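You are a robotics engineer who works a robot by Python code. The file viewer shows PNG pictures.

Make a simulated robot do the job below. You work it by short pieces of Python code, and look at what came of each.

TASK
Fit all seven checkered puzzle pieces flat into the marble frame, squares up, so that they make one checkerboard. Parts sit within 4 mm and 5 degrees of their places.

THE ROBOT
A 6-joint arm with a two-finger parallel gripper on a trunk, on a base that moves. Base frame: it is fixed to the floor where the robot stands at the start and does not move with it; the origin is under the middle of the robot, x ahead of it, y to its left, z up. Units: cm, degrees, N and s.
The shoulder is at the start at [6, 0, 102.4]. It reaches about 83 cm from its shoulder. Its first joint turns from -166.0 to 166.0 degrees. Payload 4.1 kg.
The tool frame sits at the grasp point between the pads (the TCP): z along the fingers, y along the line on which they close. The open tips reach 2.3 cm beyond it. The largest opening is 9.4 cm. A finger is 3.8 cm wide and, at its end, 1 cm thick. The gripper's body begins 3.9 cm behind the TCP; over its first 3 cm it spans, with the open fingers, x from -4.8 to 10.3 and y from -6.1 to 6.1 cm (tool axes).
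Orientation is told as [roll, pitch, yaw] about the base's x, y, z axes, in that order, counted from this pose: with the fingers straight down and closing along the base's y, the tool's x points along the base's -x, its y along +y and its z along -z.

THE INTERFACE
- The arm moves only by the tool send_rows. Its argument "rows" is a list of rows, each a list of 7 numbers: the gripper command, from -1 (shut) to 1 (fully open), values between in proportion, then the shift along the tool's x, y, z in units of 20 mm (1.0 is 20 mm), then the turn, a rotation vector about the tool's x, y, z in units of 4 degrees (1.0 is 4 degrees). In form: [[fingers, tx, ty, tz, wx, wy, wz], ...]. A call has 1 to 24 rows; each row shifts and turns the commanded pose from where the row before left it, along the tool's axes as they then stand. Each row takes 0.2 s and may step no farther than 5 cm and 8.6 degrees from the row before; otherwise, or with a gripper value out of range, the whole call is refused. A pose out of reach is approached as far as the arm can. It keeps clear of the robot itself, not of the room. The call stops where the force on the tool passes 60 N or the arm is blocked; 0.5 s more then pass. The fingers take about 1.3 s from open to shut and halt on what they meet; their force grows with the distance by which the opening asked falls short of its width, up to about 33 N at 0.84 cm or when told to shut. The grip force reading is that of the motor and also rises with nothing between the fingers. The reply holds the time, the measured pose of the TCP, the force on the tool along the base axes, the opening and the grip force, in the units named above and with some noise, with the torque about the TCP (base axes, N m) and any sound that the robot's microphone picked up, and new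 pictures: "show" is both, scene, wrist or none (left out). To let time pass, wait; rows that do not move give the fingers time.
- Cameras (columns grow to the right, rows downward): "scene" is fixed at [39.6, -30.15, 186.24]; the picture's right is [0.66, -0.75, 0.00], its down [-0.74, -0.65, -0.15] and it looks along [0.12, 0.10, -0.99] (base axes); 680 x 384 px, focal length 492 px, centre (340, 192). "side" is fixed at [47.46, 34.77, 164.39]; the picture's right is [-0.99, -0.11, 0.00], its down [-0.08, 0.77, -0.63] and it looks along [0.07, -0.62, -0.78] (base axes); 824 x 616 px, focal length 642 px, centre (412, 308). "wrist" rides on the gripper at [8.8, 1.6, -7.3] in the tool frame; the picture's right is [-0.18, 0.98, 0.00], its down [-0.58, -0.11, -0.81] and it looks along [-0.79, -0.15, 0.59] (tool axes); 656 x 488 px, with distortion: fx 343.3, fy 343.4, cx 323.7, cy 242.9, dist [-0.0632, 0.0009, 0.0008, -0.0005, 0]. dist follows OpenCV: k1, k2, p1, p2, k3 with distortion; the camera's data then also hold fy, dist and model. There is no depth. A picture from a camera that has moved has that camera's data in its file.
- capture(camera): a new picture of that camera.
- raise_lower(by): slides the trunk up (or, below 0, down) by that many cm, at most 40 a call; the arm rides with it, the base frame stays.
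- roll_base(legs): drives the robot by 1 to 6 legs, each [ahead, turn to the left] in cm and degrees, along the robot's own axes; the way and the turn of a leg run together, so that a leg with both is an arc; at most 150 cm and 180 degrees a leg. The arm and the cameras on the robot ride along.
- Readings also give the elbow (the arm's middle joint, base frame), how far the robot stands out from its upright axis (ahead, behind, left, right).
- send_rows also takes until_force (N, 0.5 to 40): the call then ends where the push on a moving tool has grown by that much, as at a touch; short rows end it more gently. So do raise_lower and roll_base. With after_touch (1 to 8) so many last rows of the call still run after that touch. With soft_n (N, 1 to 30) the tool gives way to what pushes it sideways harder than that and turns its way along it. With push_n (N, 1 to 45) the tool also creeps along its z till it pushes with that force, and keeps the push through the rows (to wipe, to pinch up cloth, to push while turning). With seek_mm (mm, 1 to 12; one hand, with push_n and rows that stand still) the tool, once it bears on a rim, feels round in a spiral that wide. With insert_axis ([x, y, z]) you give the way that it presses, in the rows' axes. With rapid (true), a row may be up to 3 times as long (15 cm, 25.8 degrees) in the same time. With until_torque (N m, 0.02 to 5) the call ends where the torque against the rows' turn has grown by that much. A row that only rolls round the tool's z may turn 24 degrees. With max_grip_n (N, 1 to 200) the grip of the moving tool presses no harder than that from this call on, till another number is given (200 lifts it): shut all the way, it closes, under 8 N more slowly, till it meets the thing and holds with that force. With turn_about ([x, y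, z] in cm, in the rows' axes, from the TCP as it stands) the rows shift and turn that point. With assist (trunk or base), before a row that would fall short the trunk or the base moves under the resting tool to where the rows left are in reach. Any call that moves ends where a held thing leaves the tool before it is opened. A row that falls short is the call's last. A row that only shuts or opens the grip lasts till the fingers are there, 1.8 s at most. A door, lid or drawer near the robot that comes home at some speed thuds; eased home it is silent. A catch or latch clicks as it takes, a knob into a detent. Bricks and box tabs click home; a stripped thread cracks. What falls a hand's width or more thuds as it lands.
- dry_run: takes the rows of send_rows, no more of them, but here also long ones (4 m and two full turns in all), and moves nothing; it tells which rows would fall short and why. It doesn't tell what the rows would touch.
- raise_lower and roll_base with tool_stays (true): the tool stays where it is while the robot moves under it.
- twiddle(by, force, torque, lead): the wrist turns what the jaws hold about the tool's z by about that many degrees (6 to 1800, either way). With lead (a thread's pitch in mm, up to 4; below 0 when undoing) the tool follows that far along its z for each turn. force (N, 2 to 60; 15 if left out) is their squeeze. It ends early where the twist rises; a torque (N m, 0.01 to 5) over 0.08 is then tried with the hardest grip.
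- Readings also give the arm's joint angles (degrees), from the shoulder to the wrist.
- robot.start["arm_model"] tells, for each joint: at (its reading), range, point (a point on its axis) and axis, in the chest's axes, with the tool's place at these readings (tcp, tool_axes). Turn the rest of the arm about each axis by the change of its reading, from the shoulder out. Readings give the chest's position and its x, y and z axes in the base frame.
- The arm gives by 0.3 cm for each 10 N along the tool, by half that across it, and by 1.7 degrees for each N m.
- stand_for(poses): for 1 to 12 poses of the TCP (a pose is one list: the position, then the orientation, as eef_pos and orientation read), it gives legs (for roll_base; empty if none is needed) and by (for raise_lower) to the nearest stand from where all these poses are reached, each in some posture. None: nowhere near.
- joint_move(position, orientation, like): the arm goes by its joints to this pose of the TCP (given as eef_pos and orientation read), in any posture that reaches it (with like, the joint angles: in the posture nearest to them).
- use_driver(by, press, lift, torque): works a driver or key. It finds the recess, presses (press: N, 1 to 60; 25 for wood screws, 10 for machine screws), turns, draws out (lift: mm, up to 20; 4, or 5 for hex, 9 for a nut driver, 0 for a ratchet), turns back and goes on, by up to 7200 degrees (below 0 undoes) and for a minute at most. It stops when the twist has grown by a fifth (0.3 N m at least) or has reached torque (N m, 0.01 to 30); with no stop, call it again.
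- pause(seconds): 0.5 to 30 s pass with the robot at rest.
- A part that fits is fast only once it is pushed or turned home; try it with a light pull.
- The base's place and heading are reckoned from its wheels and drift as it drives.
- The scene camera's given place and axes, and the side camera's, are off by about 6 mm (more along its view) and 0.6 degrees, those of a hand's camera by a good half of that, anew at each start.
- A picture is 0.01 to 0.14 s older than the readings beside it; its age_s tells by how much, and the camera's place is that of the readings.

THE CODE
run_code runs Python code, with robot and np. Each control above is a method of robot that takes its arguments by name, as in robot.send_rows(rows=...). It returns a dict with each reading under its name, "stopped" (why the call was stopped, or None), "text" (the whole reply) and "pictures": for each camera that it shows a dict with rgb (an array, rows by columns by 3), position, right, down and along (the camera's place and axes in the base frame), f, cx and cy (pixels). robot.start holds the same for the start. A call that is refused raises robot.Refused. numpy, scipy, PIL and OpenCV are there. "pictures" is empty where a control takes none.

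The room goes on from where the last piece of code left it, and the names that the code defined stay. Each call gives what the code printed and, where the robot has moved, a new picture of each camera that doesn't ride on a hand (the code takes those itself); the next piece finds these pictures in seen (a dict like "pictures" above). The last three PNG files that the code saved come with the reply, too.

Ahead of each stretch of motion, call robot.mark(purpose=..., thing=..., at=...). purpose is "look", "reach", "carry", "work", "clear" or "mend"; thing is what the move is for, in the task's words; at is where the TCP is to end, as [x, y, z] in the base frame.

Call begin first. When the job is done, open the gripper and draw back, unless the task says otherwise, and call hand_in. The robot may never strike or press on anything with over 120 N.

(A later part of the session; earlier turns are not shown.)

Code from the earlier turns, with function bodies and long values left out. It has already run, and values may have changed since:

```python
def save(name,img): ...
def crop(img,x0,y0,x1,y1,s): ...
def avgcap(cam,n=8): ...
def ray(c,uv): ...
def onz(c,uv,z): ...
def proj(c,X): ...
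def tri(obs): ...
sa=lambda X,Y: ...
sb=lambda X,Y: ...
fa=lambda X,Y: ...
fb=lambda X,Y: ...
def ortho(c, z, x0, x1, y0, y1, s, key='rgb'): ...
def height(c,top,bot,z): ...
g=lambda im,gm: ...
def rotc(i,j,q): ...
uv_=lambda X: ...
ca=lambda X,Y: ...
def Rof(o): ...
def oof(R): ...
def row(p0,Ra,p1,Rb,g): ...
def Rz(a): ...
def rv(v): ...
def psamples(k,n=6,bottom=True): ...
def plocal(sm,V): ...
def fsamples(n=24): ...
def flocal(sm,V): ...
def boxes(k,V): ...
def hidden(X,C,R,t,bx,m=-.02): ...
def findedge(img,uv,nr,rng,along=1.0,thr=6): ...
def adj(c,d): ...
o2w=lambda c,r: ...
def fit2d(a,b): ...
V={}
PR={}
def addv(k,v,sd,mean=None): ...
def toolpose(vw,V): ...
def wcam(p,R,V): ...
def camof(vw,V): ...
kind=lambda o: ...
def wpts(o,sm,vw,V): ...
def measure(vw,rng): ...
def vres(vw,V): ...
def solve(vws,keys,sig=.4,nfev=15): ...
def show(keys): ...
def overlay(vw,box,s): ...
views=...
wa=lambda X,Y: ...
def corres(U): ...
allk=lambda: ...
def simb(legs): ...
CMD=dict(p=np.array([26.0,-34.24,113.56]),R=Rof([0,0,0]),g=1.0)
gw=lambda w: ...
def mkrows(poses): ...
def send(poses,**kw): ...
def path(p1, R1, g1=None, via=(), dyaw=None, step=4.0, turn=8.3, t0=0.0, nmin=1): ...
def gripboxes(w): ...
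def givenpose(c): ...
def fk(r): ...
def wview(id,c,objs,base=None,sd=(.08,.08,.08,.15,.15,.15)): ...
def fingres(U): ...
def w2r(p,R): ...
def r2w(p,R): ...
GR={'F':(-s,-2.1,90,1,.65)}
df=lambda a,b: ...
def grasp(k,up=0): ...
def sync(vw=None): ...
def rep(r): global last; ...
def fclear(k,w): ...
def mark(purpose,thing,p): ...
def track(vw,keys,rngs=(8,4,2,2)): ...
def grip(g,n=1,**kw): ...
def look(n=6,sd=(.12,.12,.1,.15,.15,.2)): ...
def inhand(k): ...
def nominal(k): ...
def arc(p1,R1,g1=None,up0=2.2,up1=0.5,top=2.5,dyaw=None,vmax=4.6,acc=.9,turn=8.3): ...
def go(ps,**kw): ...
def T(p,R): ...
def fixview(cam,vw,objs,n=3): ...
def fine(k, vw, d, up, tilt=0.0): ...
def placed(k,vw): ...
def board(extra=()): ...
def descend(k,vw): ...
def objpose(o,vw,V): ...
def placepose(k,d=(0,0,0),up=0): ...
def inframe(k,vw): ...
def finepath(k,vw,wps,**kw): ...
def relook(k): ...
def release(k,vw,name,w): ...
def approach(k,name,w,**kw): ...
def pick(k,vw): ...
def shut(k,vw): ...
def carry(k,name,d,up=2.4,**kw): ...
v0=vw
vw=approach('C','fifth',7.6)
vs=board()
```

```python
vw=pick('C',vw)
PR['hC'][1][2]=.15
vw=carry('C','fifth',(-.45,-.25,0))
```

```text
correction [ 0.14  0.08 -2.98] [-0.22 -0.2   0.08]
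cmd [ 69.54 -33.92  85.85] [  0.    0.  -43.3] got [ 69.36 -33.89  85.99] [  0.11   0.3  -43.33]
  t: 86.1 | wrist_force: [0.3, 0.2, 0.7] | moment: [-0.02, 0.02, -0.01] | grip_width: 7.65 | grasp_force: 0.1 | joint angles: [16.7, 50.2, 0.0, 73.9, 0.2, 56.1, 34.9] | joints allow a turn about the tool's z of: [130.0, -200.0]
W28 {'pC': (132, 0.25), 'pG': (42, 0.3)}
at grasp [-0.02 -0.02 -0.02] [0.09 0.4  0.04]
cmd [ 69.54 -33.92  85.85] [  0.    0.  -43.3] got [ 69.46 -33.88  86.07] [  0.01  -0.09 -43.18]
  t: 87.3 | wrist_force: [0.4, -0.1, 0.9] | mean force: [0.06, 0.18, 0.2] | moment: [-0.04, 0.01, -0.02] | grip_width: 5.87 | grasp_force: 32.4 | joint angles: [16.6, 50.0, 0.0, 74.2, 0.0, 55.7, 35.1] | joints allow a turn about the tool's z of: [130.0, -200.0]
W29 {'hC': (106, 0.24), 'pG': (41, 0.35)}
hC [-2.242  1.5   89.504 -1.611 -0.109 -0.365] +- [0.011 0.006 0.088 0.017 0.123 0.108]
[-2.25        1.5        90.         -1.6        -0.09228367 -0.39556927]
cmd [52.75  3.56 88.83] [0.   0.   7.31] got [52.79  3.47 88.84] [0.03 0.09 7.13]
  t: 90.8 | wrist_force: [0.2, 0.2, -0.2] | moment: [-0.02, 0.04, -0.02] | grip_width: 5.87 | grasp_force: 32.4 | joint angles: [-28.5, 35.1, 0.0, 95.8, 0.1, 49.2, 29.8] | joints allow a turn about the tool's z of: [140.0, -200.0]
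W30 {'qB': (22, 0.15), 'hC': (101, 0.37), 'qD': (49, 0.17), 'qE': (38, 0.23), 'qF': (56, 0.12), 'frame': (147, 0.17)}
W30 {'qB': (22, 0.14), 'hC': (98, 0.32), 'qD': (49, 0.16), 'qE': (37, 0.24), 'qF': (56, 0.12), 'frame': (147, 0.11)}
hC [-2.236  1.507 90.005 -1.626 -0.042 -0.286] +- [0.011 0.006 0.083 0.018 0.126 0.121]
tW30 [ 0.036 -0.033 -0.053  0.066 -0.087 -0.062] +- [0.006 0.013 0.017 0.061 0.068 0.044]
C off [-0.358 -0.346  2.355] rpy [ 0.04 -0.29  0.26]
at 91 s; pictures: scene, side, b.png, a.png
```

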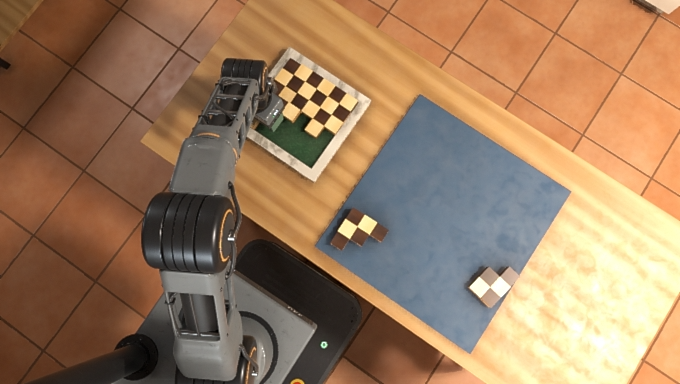

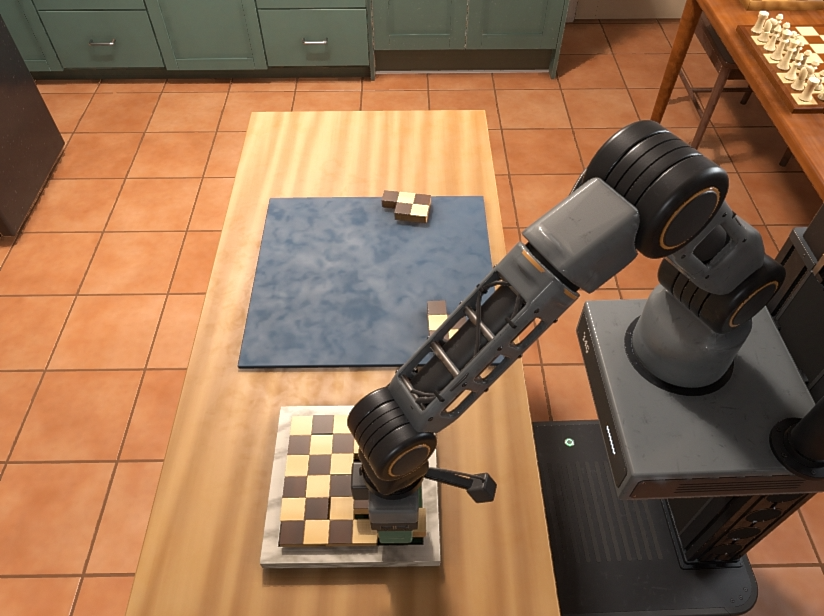

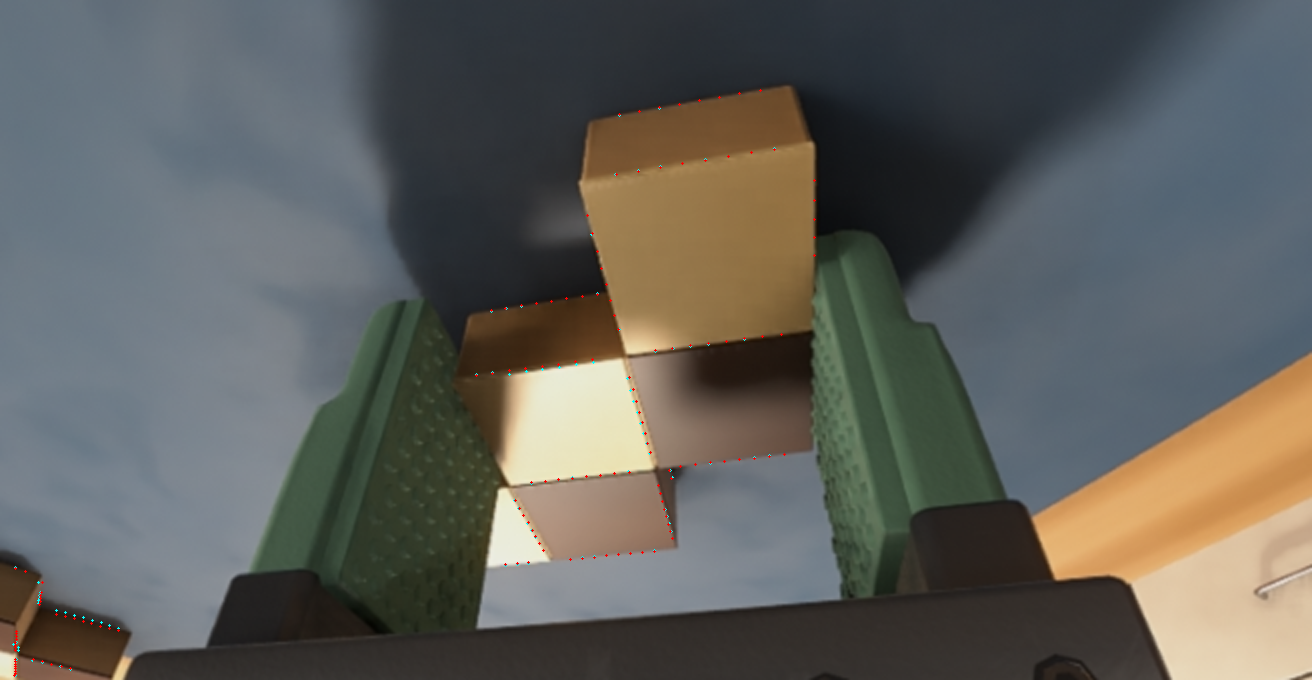

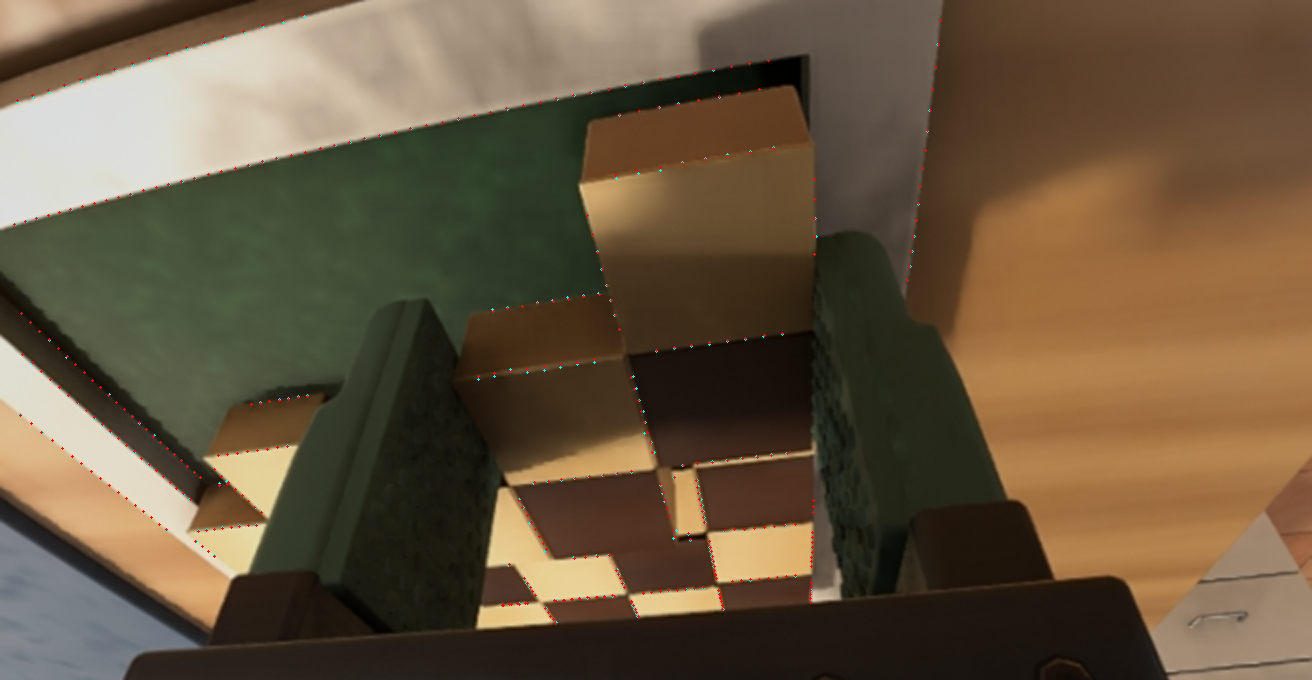

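```python
r=finepath('C',vw,[(-.42,-.31,2.0),(-.44,-.27,1.5),(-.38,-.22,1.18),(-.15,-.18,1.12),(.05,-.15,1.08),(.13,-.14,1.0),(.13,-.13,.72),(.12,-.11,.48),(.12,-.09,.3)],until_force=5)
V['qF'][0]+=.3
v0=vw;vw=look();V['t'+vw['id']]=V['t'+v0['id']].copy();track(vw,['t'+vw['id'],'qF','hC'],(8,4,2));show(['t'+vw['id'],'hC'])
for k in 'CF': inframe(k,vw)
save('a.png',overlay(vw,(0,0,656,340),2))
```

```text
cmd [53.19  3.87 86.78] [0.   0.   7.04] got [53.23  3.97 86.85] [-0.04  0.13  6.99]
  t: 92.9 | wrist_force: [-1.3, -1.3, -0.3] | moment: [0.0, 0.01, -0.03] | grip_width: 5.87 | grasp_force: 32.5 | joint angles: [-28.6, 38.2, 0.0, 94.3, 0.0, 47.6, 30.1] | joints allow a turn about the tool's z of: [140.0, -200.0]
W31 {'hC': (95, 0.21), 'qD': (28, 0.3), 'qE': (39, 0.28), 'qF': (53, 0.15), 'frame': (99, 0.18)}
tW31 [ 0.041 -0.072 -0.044  0.188  0.084  0.023] +- [0.009 0.012 0.018 0.063 0.095 0.063]
hC [-2.267  1.512 90.062 -1.609  0.042 -0.337] +- [0.016 0.006 0.08  0.022 0.124 0.119]
C off [0.095 0.071 0.39 ] rpy [ 0.2  -0.14  0.26]
F off [0.057 0.053 0.   ] rpy [0.   0.   0.26]
at 93 s; pictures: scene, side, a.png
```

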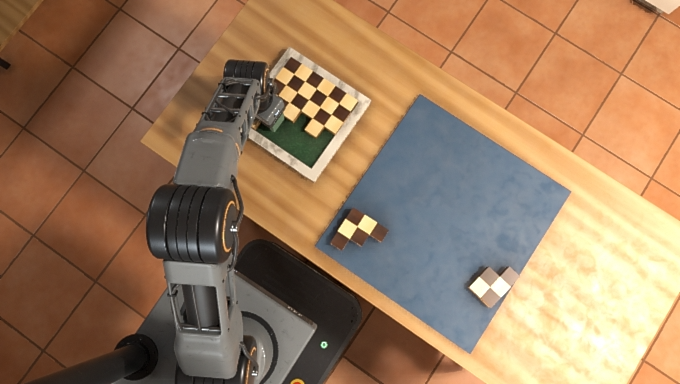

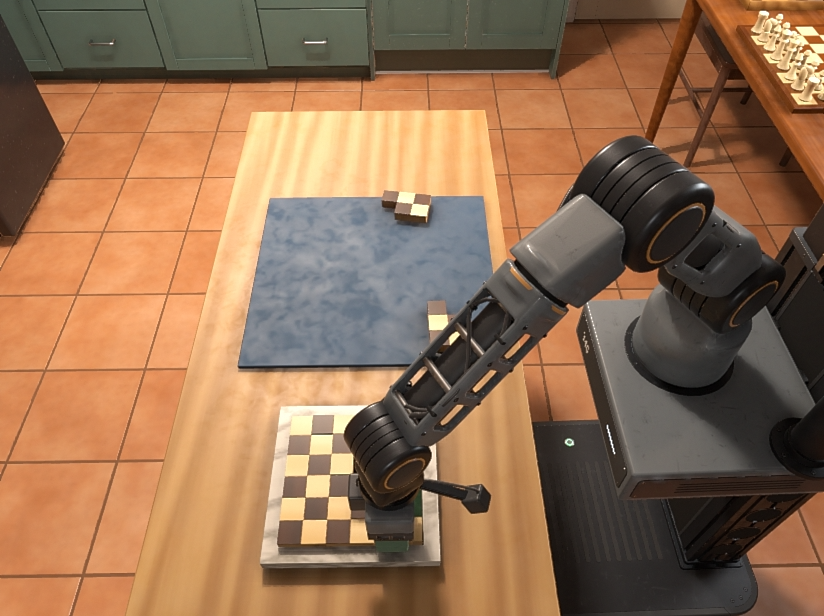

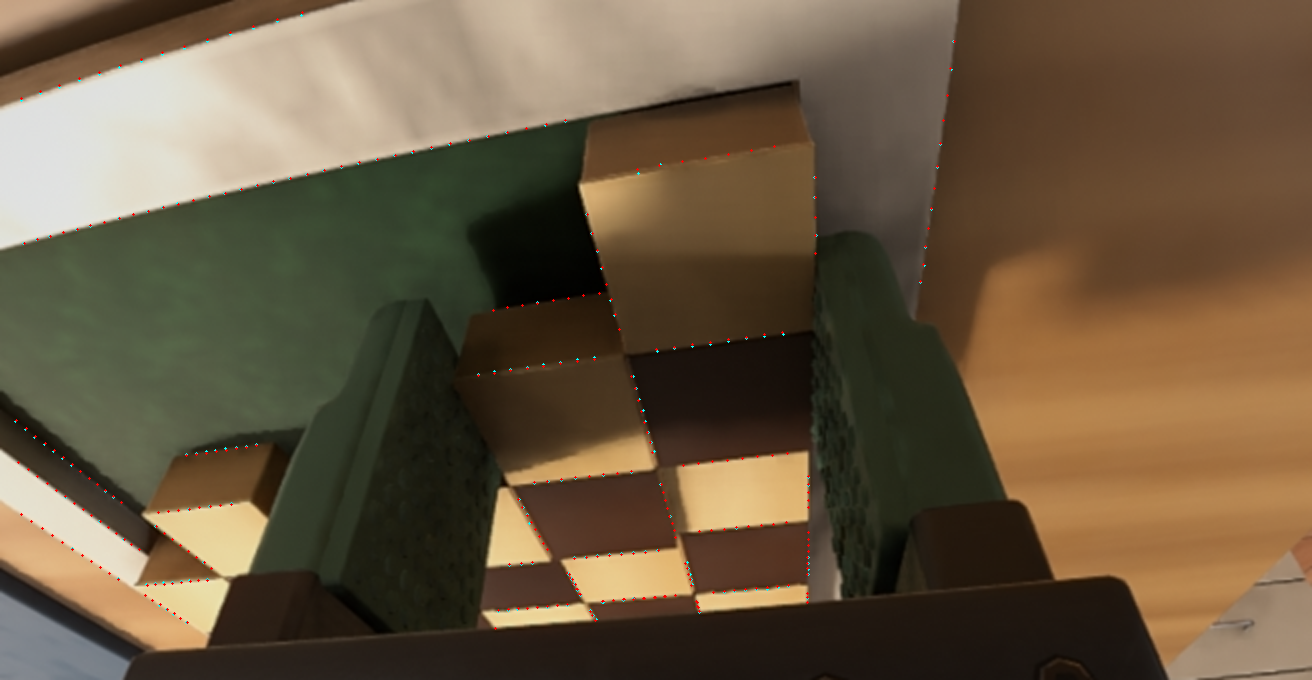

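```python
r=finepath('C',vw,[(.1,.07,.18,.15),(.1,.07,.02,.1)],until_force=5)
vw=relook('C');off,e=inframe('C',vw)
assert abs(off[2])<.17 and np.linalg.norm(last['wrist_force'])<6
GR['G']=(-4.2,-1.5,0,2,.7)
release('C',vw,'fifth',6.9)
vw=approach('G','sixth',7.6)
vs=board();save('b.png',overlay(vs[1],(255,395,450,580),6))
```

```text
cmd [53.2   3.88 86.41] [0.   0.   6.88] got [53.24  3.9  86.55] [-0.01  0.04  6.99]
  t: 93.7 | wrist_force: [-0.9, -0.2, -0.4] | moment: [-0.01, -0.01, -0.03] | grip_width: 5.87 | grasp_force: 32.5 | joint angles: [-28.6, 38.5, 0.0, 94.5, 0.0, 47.1, 30.1] | joints allow a turn about the tool's z of: [140.0, -200.0]
W32 {'hC': (94, 0.28), 'qD': (24, 0.19), 'qE': (39, 0.21), 'qF': (51, 0.12), 'frame': (97, 0.16)}
tW32 [ 0.027 -0.006 -0.011  0.164  0.07  -0.007] +- [0.009 0.01  0.016 0.048 0.087 0.059]
C off [0.095 0.07  0.118] rpy [ 0.2  -0.24  0.23]
C off [0.095 0.07  0.118] rpy [ 0.2  -0.24  0.23]
cmd [53.2   3.88 86.41] [0.   0.   6.88] got [53.24  3.92 86.54] [-0.02  0.04  7.  ]
  t: 94.5 | wrist_force: [-0.5, -0.3, 0.3] | mean force: [-0.18, 0.08, -0.04] | moment: [-0.01, 0.0, 0.01] | grip_width: 6.87 | grasp_force: 0.0 | joint angles: [-28.7, 38.5, 0.0, 94.5, 0.0, 47.1, 30.1] | joints allow a turn about the tool's z of: [140.0, -200.0]
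cmd [ 57.2  -55.79  88.83] [ 0.   0.  -3.3] got [ 57.04 -55.57  88.92] [ 0.12  0.13 -3.31]
  t: 98.7 | wrist_force: [-0.3, 0.3, -0.1] | moment: [-0.01, 0.0, 0.03] | grip_width: 7.47 | grasp_force: 0.1 | joint angles: [43.0, 41.0, 0.0, 85.3, 0.0, 53.9, -31.4] | joints allow a turn about the tool's z of: [200.0, -140.0]
W33 {'pG': (140, 0.17)}
tW33 [-0.116 -0.141 -0.078 -0.023  0.162 -0.065] +- [0.011 0.012 0.014 0.125 0.108 0.082]
frame moved [-0.002  0.001 -0.005]
B off [0.064 0.137 0.   ] rpy [ 0.    0.   -0.19]
C off [0.114 0.064 0.   ] rpy [0.   0.   0.02]
D off [0.075 0.088 0.   ] rpy [0.   0.   0.48]
E off [ 0.112 -0.012  0.   ] rpy [0.  0.  0.1]
F off [0.068 0.052 0.   ] rpy [ 0.    0.   -0.07]
at 99 s; pictures: scene, side, a.png, b.png
```

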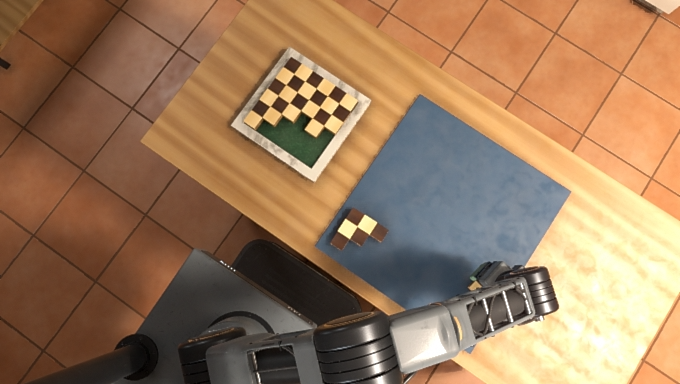

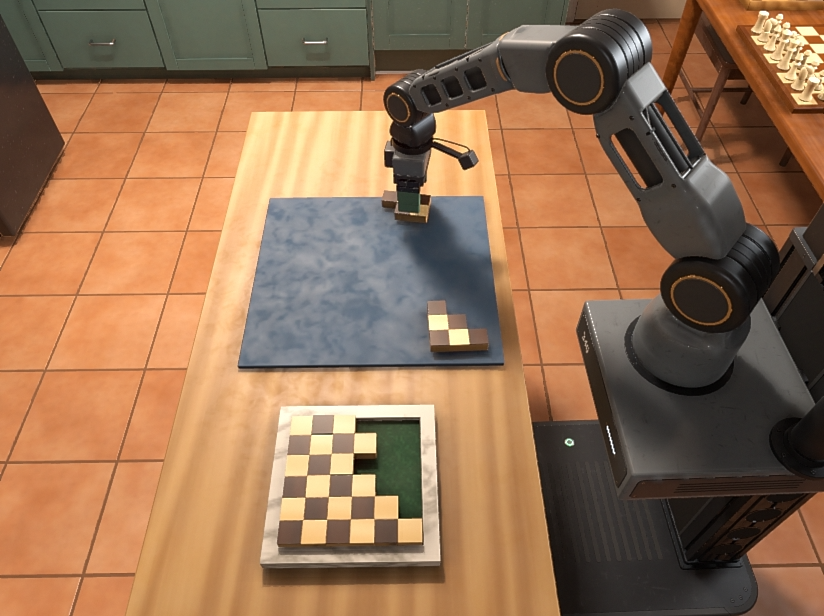

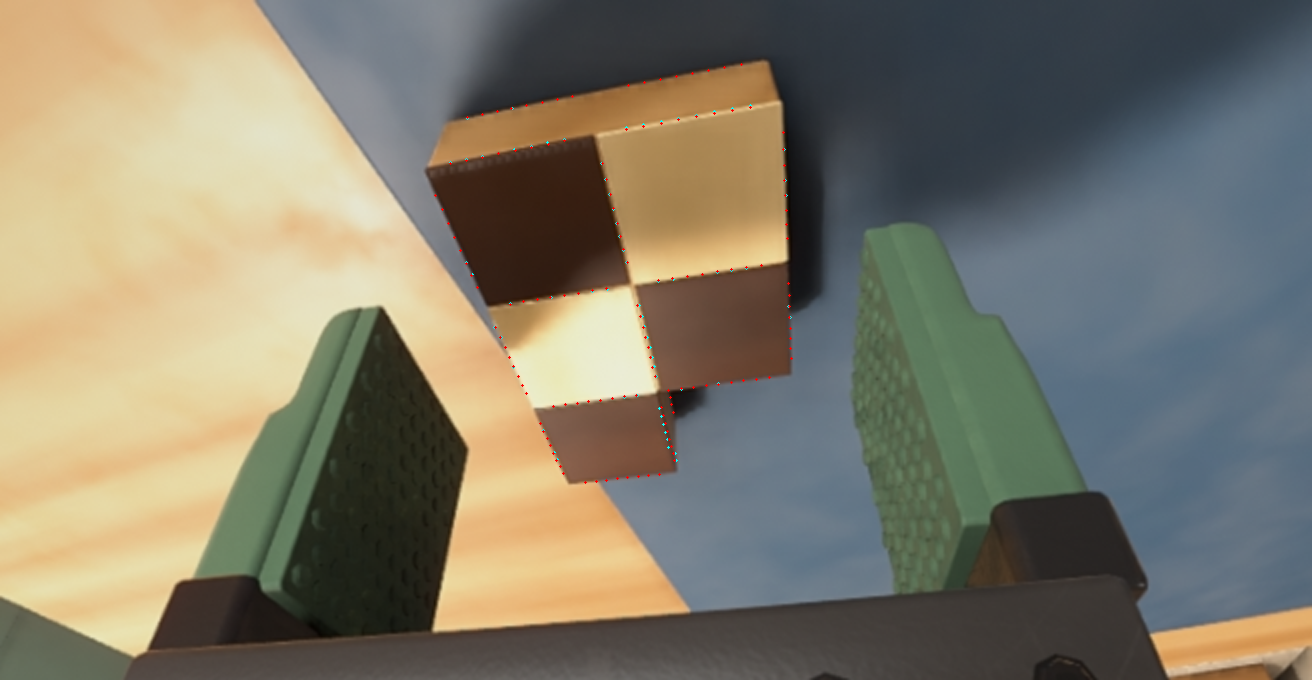

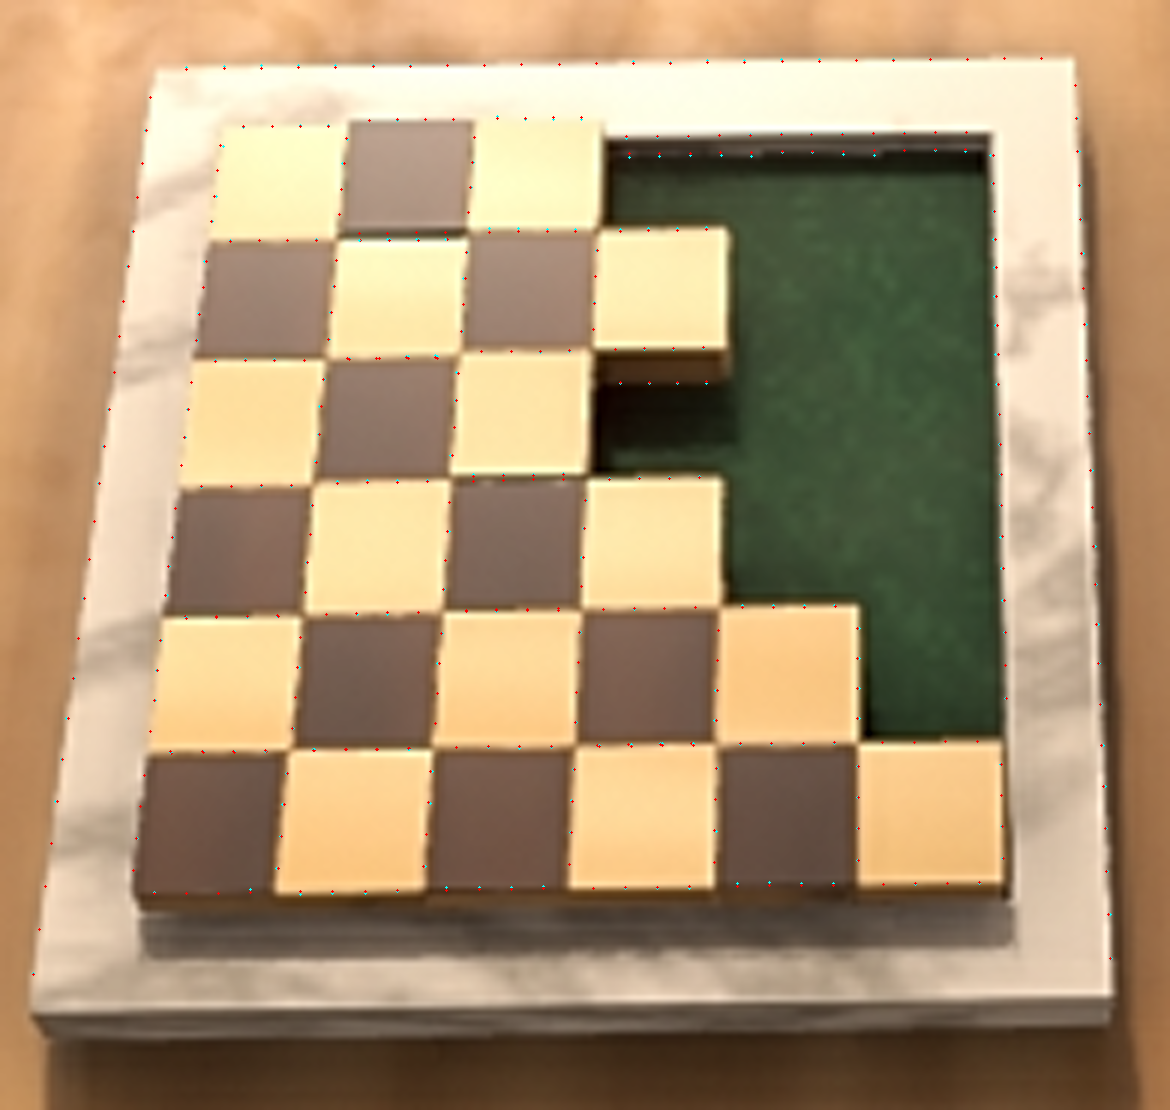

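```python
vw=pick('G',vw)
PR['hG'][1][2]=.15
vw=carry('G','sixth',(-.1,-.18,0))
```

```text
correction [ 0.28 -0.08 -2.8 ] [-0.08 -0.29  0.08]
cmd [ 57.48 -55.87  86.03] [ 0.    0.   -3.22] got [ 57.55 -55.84  86.24] [ 0.05  0.12 -3.22]
  t: 99.7 | wrist_force: [0.4, 0.2, 0.4] | moment: [0.04, 0.01, -0.06] | grip_width: 7.47 | grasp_force: 0.1 | joint angles: [43.1, 44.2, 0.0, 84.5, 0.0, 51.4, -31.4] | joints allow a turn about the tool's z of: [200.0, -140.0]
W34 {'pG': (138, 0.2)}
at grasp [ 0.03 -0.18  0.23] [ 0.03  0.32 -0.08]
Traceback (most recent call last):
  File "code38", line 2, in <module>
    vw=pick('G',vw)
  File "code28", line 6, in pick
    assert np.median(np.abs(np.concatenate(vres(vw,V))))<.5 and np.abs(q-p).max()<.22 and np.linalg.norm(last['wrist_force'])<2.5
           ^^^^^^^^^^^^^^^^^^^^^^^^^^^^^^^^^^^^^^^^^^^^^^^^^^^^^^^^^^^^^^^^^^^^^^^^^^^^^^^^^^^^^^^^^^^^^^^^^^^^^^^^^^^^^^^^^^^^^^
AssertionError
at 100 s; pictures: scene, side, a.png
```

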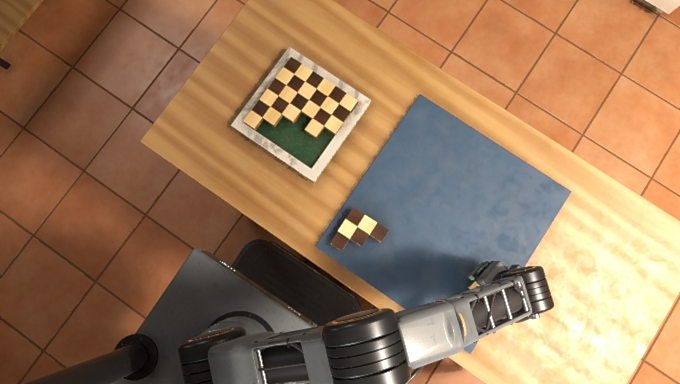

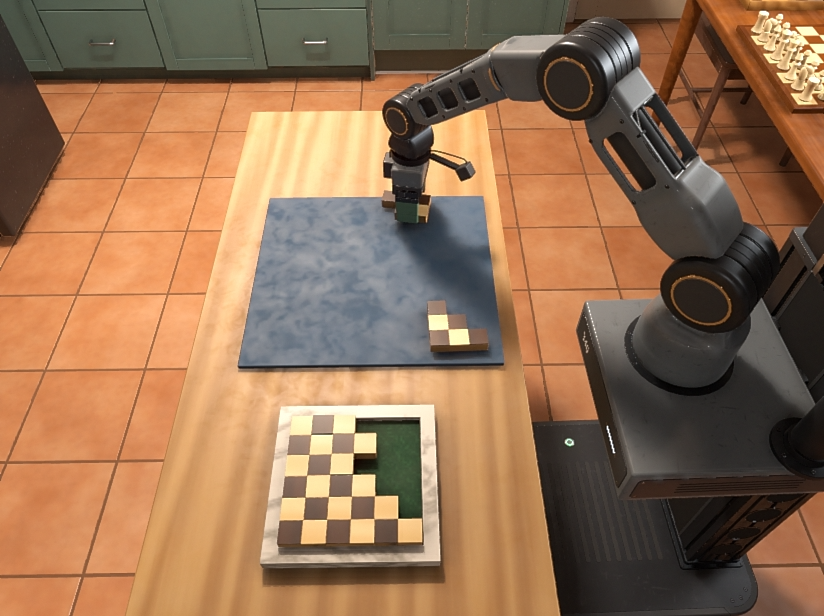

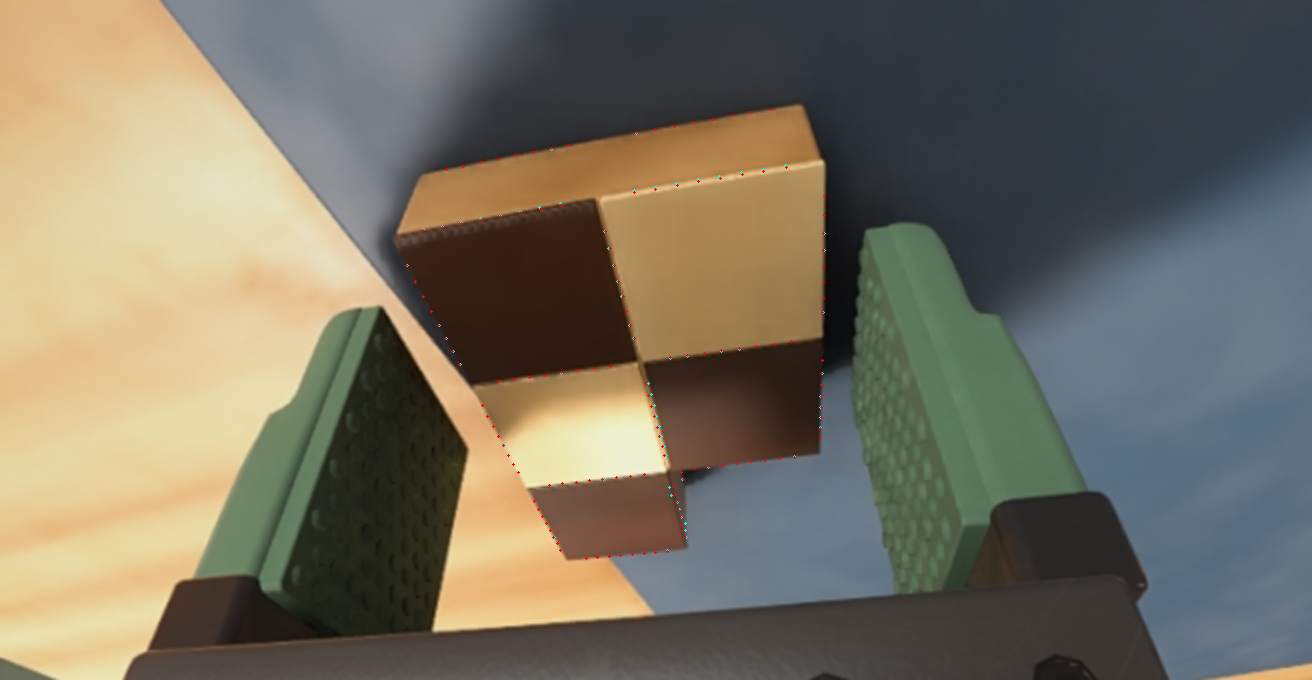

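```python
v0=views[-1]
send([(CMD['p']+[0,.08,-.2],CMD['R'],CMD['g'])])
vw=look();V['t'+vw['id']]=V['t'+v0['id']].copy();track(vw,['t'+vw['id']]);q,Q=toolpose(vw,V);p,R=grasp('G');print('at grasp',(q-p).round(2),(oof(Q)-oof(R)).round(2))
assert np.abs(q-p).max()<.22
vw=shut('G',vw)
PR['hG'][1][2]=.15;V['hG'][2]=0
vw=carry('G','sixth',(-.1,-.18,0))
```

```text
cmd [ 57.48 -55.79  85.83] [ 0.    0.   -3.22] got [ 57.39 -55.75  86.13] [ 0.02  0.09 -3.24]
  t: 100.2 | wrist_force: [0.7, 0.2, 0.8] | moment: [0.04, 0.03, -0.02] | grip_width: 7.47 | grasp_force: 0.1 | joint angles: [43.0, 44.3, 0.0, 84.9, 0.0, 51.0, -31.3] | joints allow a turn about the tool's z of: [200.0, -140.0]
W35 {'pG': (138, 0.18)}
at grasp [-0.03 -0.07  0.03] [ 0.    0.3  -0.12]
cmd [ 57.48 -55.79  85.83] [ 0.    0.   -3.22] got [ 57.4  -55.74  86.13] [ 0.04  0.12 -3.23]
  t: 101.5 | wrist_force: [-0.4, 0.7, 0.4] | mean force: [0.08, 0.12, 0.13] | moment: [0.0, -0.04, 0.01] | grip_width: 5.92 | grasp_force: 32.7 | joint angles: [43.0, 44.3, 0.0, 84.8, 0.0, 51.1, -31.3] | joints allow a turn about the tool's z of: [200.0, -140.0]
W36 {'hG': (112, 0.26)}
hG [ 4.213  1.517  0.128 -1.581  0.015 -0.377] +- [0.011 0.01  0.096 0.013 0.121 0.102]
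[ 4.2         1.5         0.         -1.6        -0.00280864 -0.2961712 ]
cmd [54.05 -8.34 88.8 ] [0.   0.   6.81] got [54.25 -8.48 88.86] [-0.21  0.08  6.78]
  t: 105.2 | wrist_force: [-0.7, 0.1, -0.9] | moment: [0.01, 0.01, 0.0] | grip_width: 5.88 | grasp_force: 32.6 | joint angles: [-15.1, 28.1, 0.0, 107.8, -0.2, 44.2, 16.9] | joints allow a turn about the tool's z of: [150.0, -190.0]
W37 {'qB': (55, 0.29), 'qC': (94, 0.22), 'qD': (42, 0.18), 'qE': (42, 0.16), 'qF': (95, 0.12), 'hG': (110, 0.45), 'frame': (75, 0.18)}
W37 {'qB': (55, 0.23), 'qC': (94, 0.2), 'qD': (42, 0.15), 'qE': (42, 0.13), 'qF': (95, 0.11), 'hG': (110, 0.27), 'frame': (75, 0.17)}
hG [ 4.214  1.509  0.024 -1.571  0.054 -0.407] +- [0.011 0.009 0.08  0.015 0.126 0.107]
tW37 [-0.129  0.099 -0.039  0.046  0.015 -0.142] +- [0.006 0.008 0.009 0.039 0.043 0.031]
G off [-0.034 -0.245  2.396] rpy [-0.11 -0.32 -0.14]
at 105 s; pictures: scene, side, b.png, a.png
```

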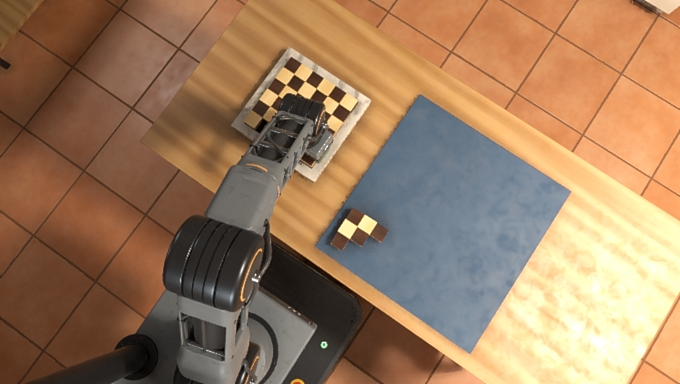

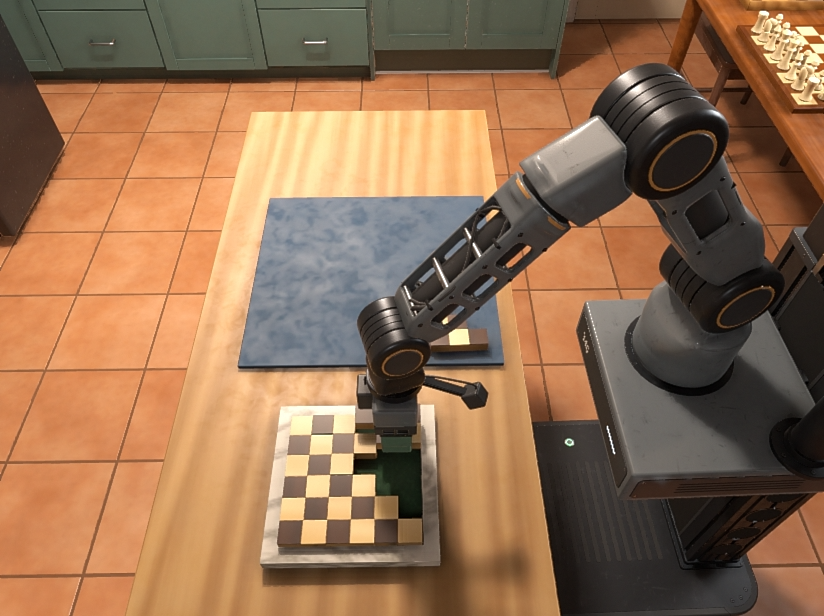

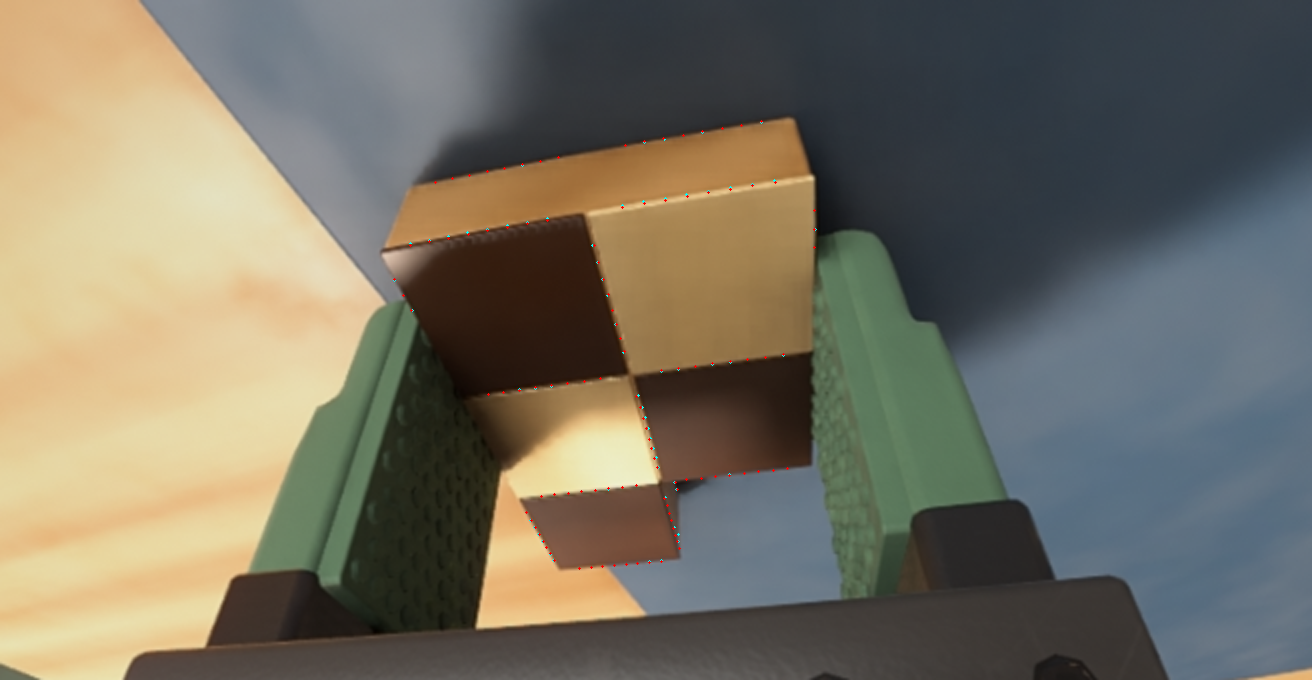

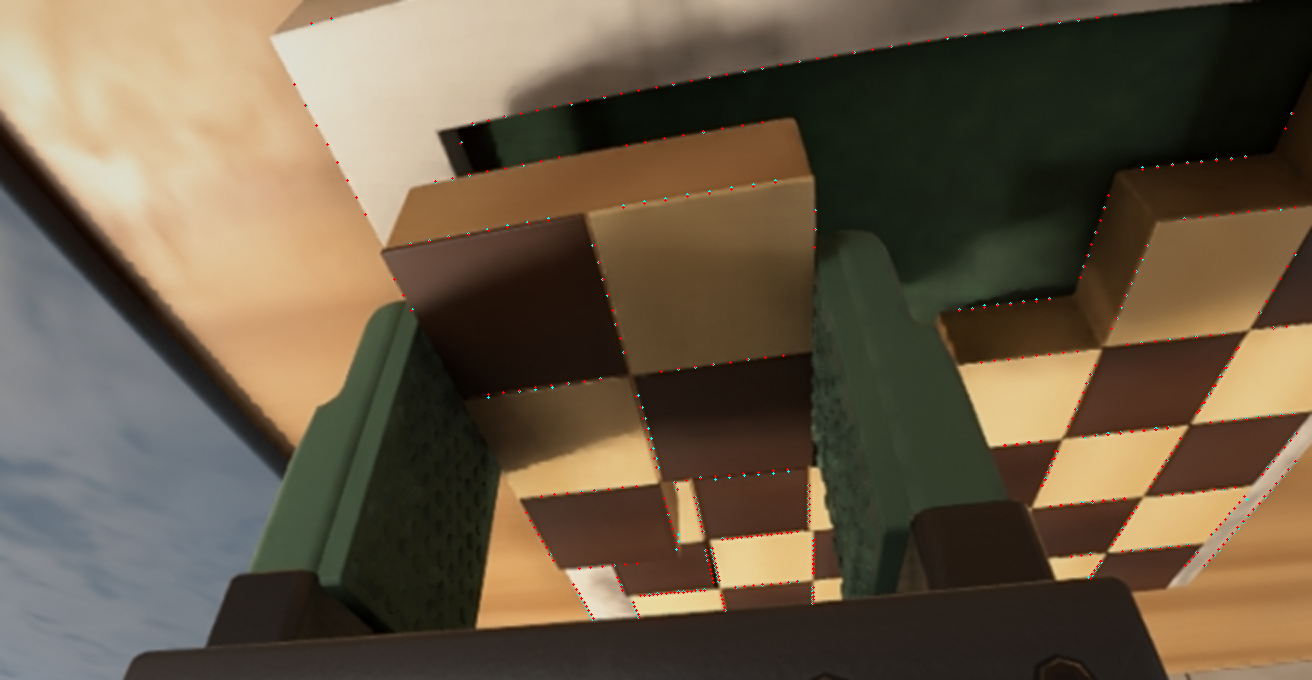

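```python
r=finepath('G',vw,[(-.03,-.23,2.0),(-.02,-.21,1.55),(.05,-.13,1.2),(.08,-.08,1.0)],until_force=4)
vw=relook('G');track(vw,['t'+vw['id'],'qE'],(2,2));inframe('G',vw);inframe('E',vw)
```

```text
cmd [54.14 -8.16 87.41] [0.   0.   6.95] got [54.22 -8.13 87.48] [-0.11  0.01  6.69]
  t: 106.3 | wrist_force: [-0.1, -0.1, 0.1] | moment: [-0.04, -0.02, -0.03] | grip_width: 5.88 | grasp_force: 32.8 | joint angles: [-15.3, 29.9, 0.0, 107.7, -0.2, 42.5, 17.2] | joints allow a turn about the tool's z of: [150.0, -190.0]
W38 {'qB': (20, 0.3), 'qC': (80, 0.37), 'qD': (23, 0.14), 'qE': (50, 0.18), 'qF': (65, 0.1), 'hG': (109, 0.2), 'frame': (60, 0.15)}
tW38 [-0.051 -0.042 -0.024 -0.063  0.069 -0.064] +- [0.006 0.008 0.008 0.044 0.05  0.037]
G off [ 0.043 -0.044  1.029] rpy [-0.11 -0.32 -0.15]
W38 {'qB': (20, 0.34), 'qC': (80, 0.36), 'qD': (23, 0.15), 'qE': (50, 0.1), 'qF': (65, 0.11), 'hG': (109, 0.2), 'frame': (60, 0.13)}
G off [ 0.041 -0.048  1.026] rpy [-0.07 -0.29 -0.15]
E off [ 0.083 -0.017  0.   ] rpy [0.   0.   0.06]
at 106 s; pictures: scene, side, a.png
```

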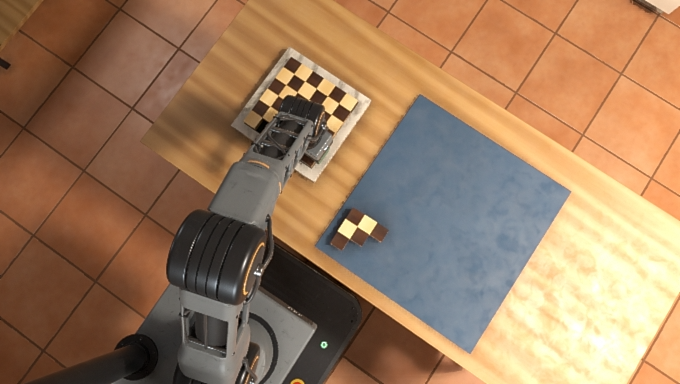

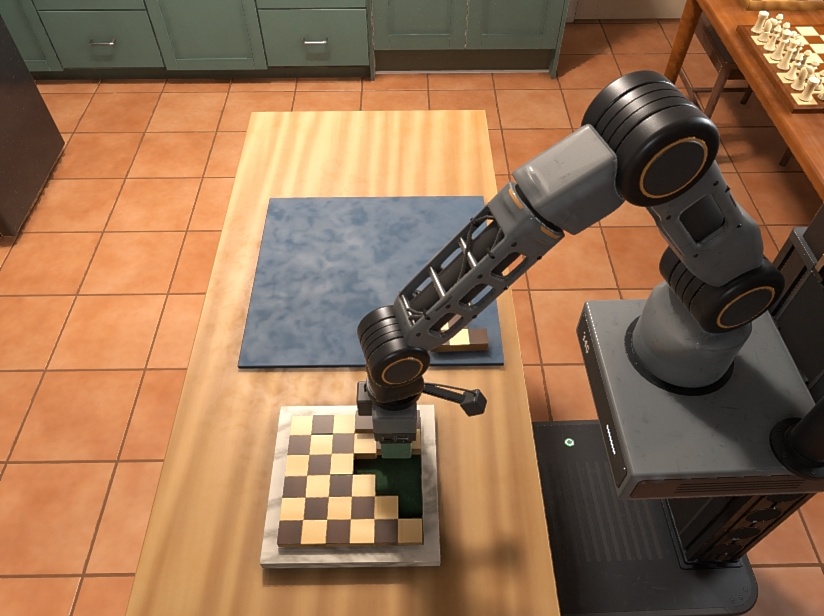

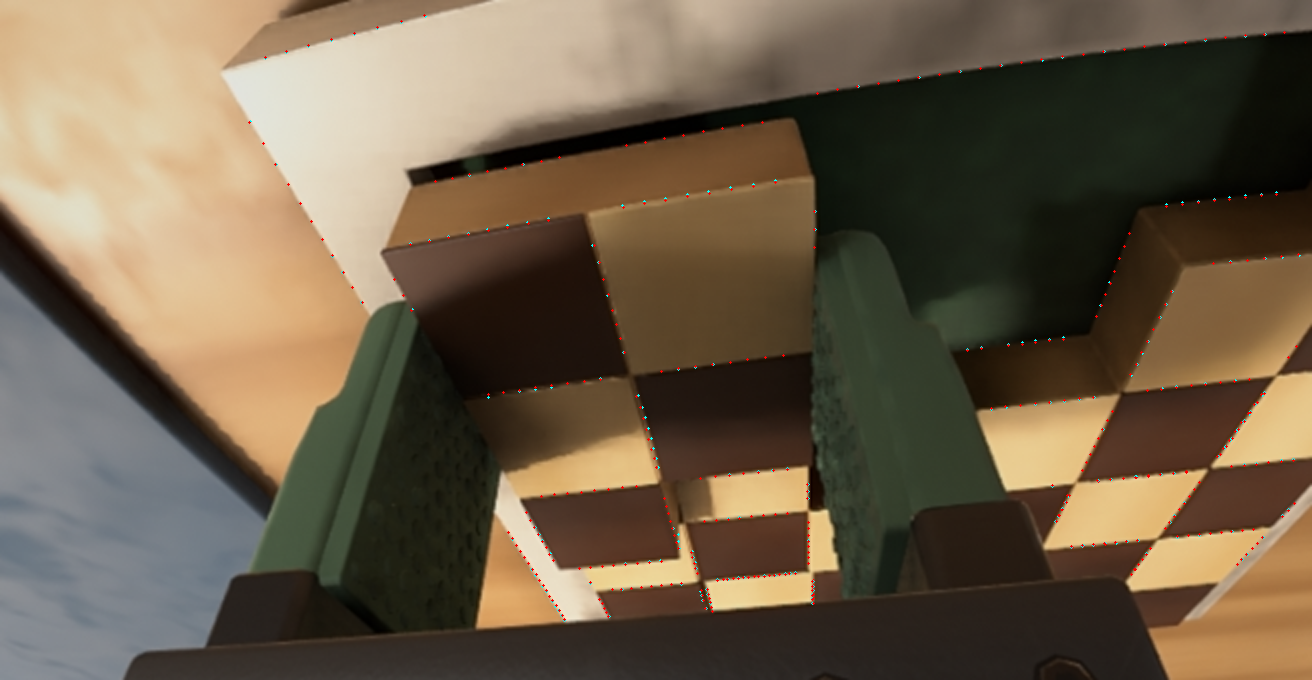

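```python
r=finepath('G',vw,[(.07,.0,.9),(.07,.005,.75),(.07,.005,.6),(.07,.0,.42),(.06,-.06,.22),(.06,-.12,.03)],until_force=4)
vw=relook('G');track(vw,['t'+vw['id'],'qE','hG'],(2,2));inframe('G',vw);inframe('E',vw)
```

```text
cmd [54.17 -8.24 86.41] [0.  0.  7.1] got [54.33 -8.18 86.61] [-0.15 -0.11  6.67]
  t: 108.0 | wrist_force: [0.9, 1.1, -0.7] | moment: [0.04, -0.06, 0.07] | grip_width: 5.88 | grasp_force: 32.7 | joint angles: [-15.3, 31.1, 0.0, 107.8, -0.2, 41.1, 17.0] | joints allow a turn about the tool's z of: [150.0, -190.0]
W39 {'qB': (8, 0.41), 'qC': (75, 0.34), 'qD': (12, 0.28), 'qE': (51, 0.35), 'qF': (52, 0.21), 'hG': (94, 0.28), 'frame': (57, 0.11)}
tW39 [-0.114  0.017 -0.106  0.042  0.201  0.01 ] +- [0.005 0.008 0.008 0.048 0.054 0.037]
G off [ 0.088 -0.034  0.077] rpy [-0.03 -0.32 -0.1 ]
W39 {'qB': (8, 0.37), 'qC': (75, 0.35), 'qD': (12, 0.28), 'qE': (51, 0.2), 'qF': (52, 0.23), 'hG': (94, 0.16), 'frame': (57, 0.1)}
G off [ 0.045 -0.021  0.109] rpy [-0.03 -0.16 -0.01]
E off [ 0.067 -0.025  0.   ] rpy [ 0.    0.   -0.18]
at 108 s; pictures: scene, side, a.png
```

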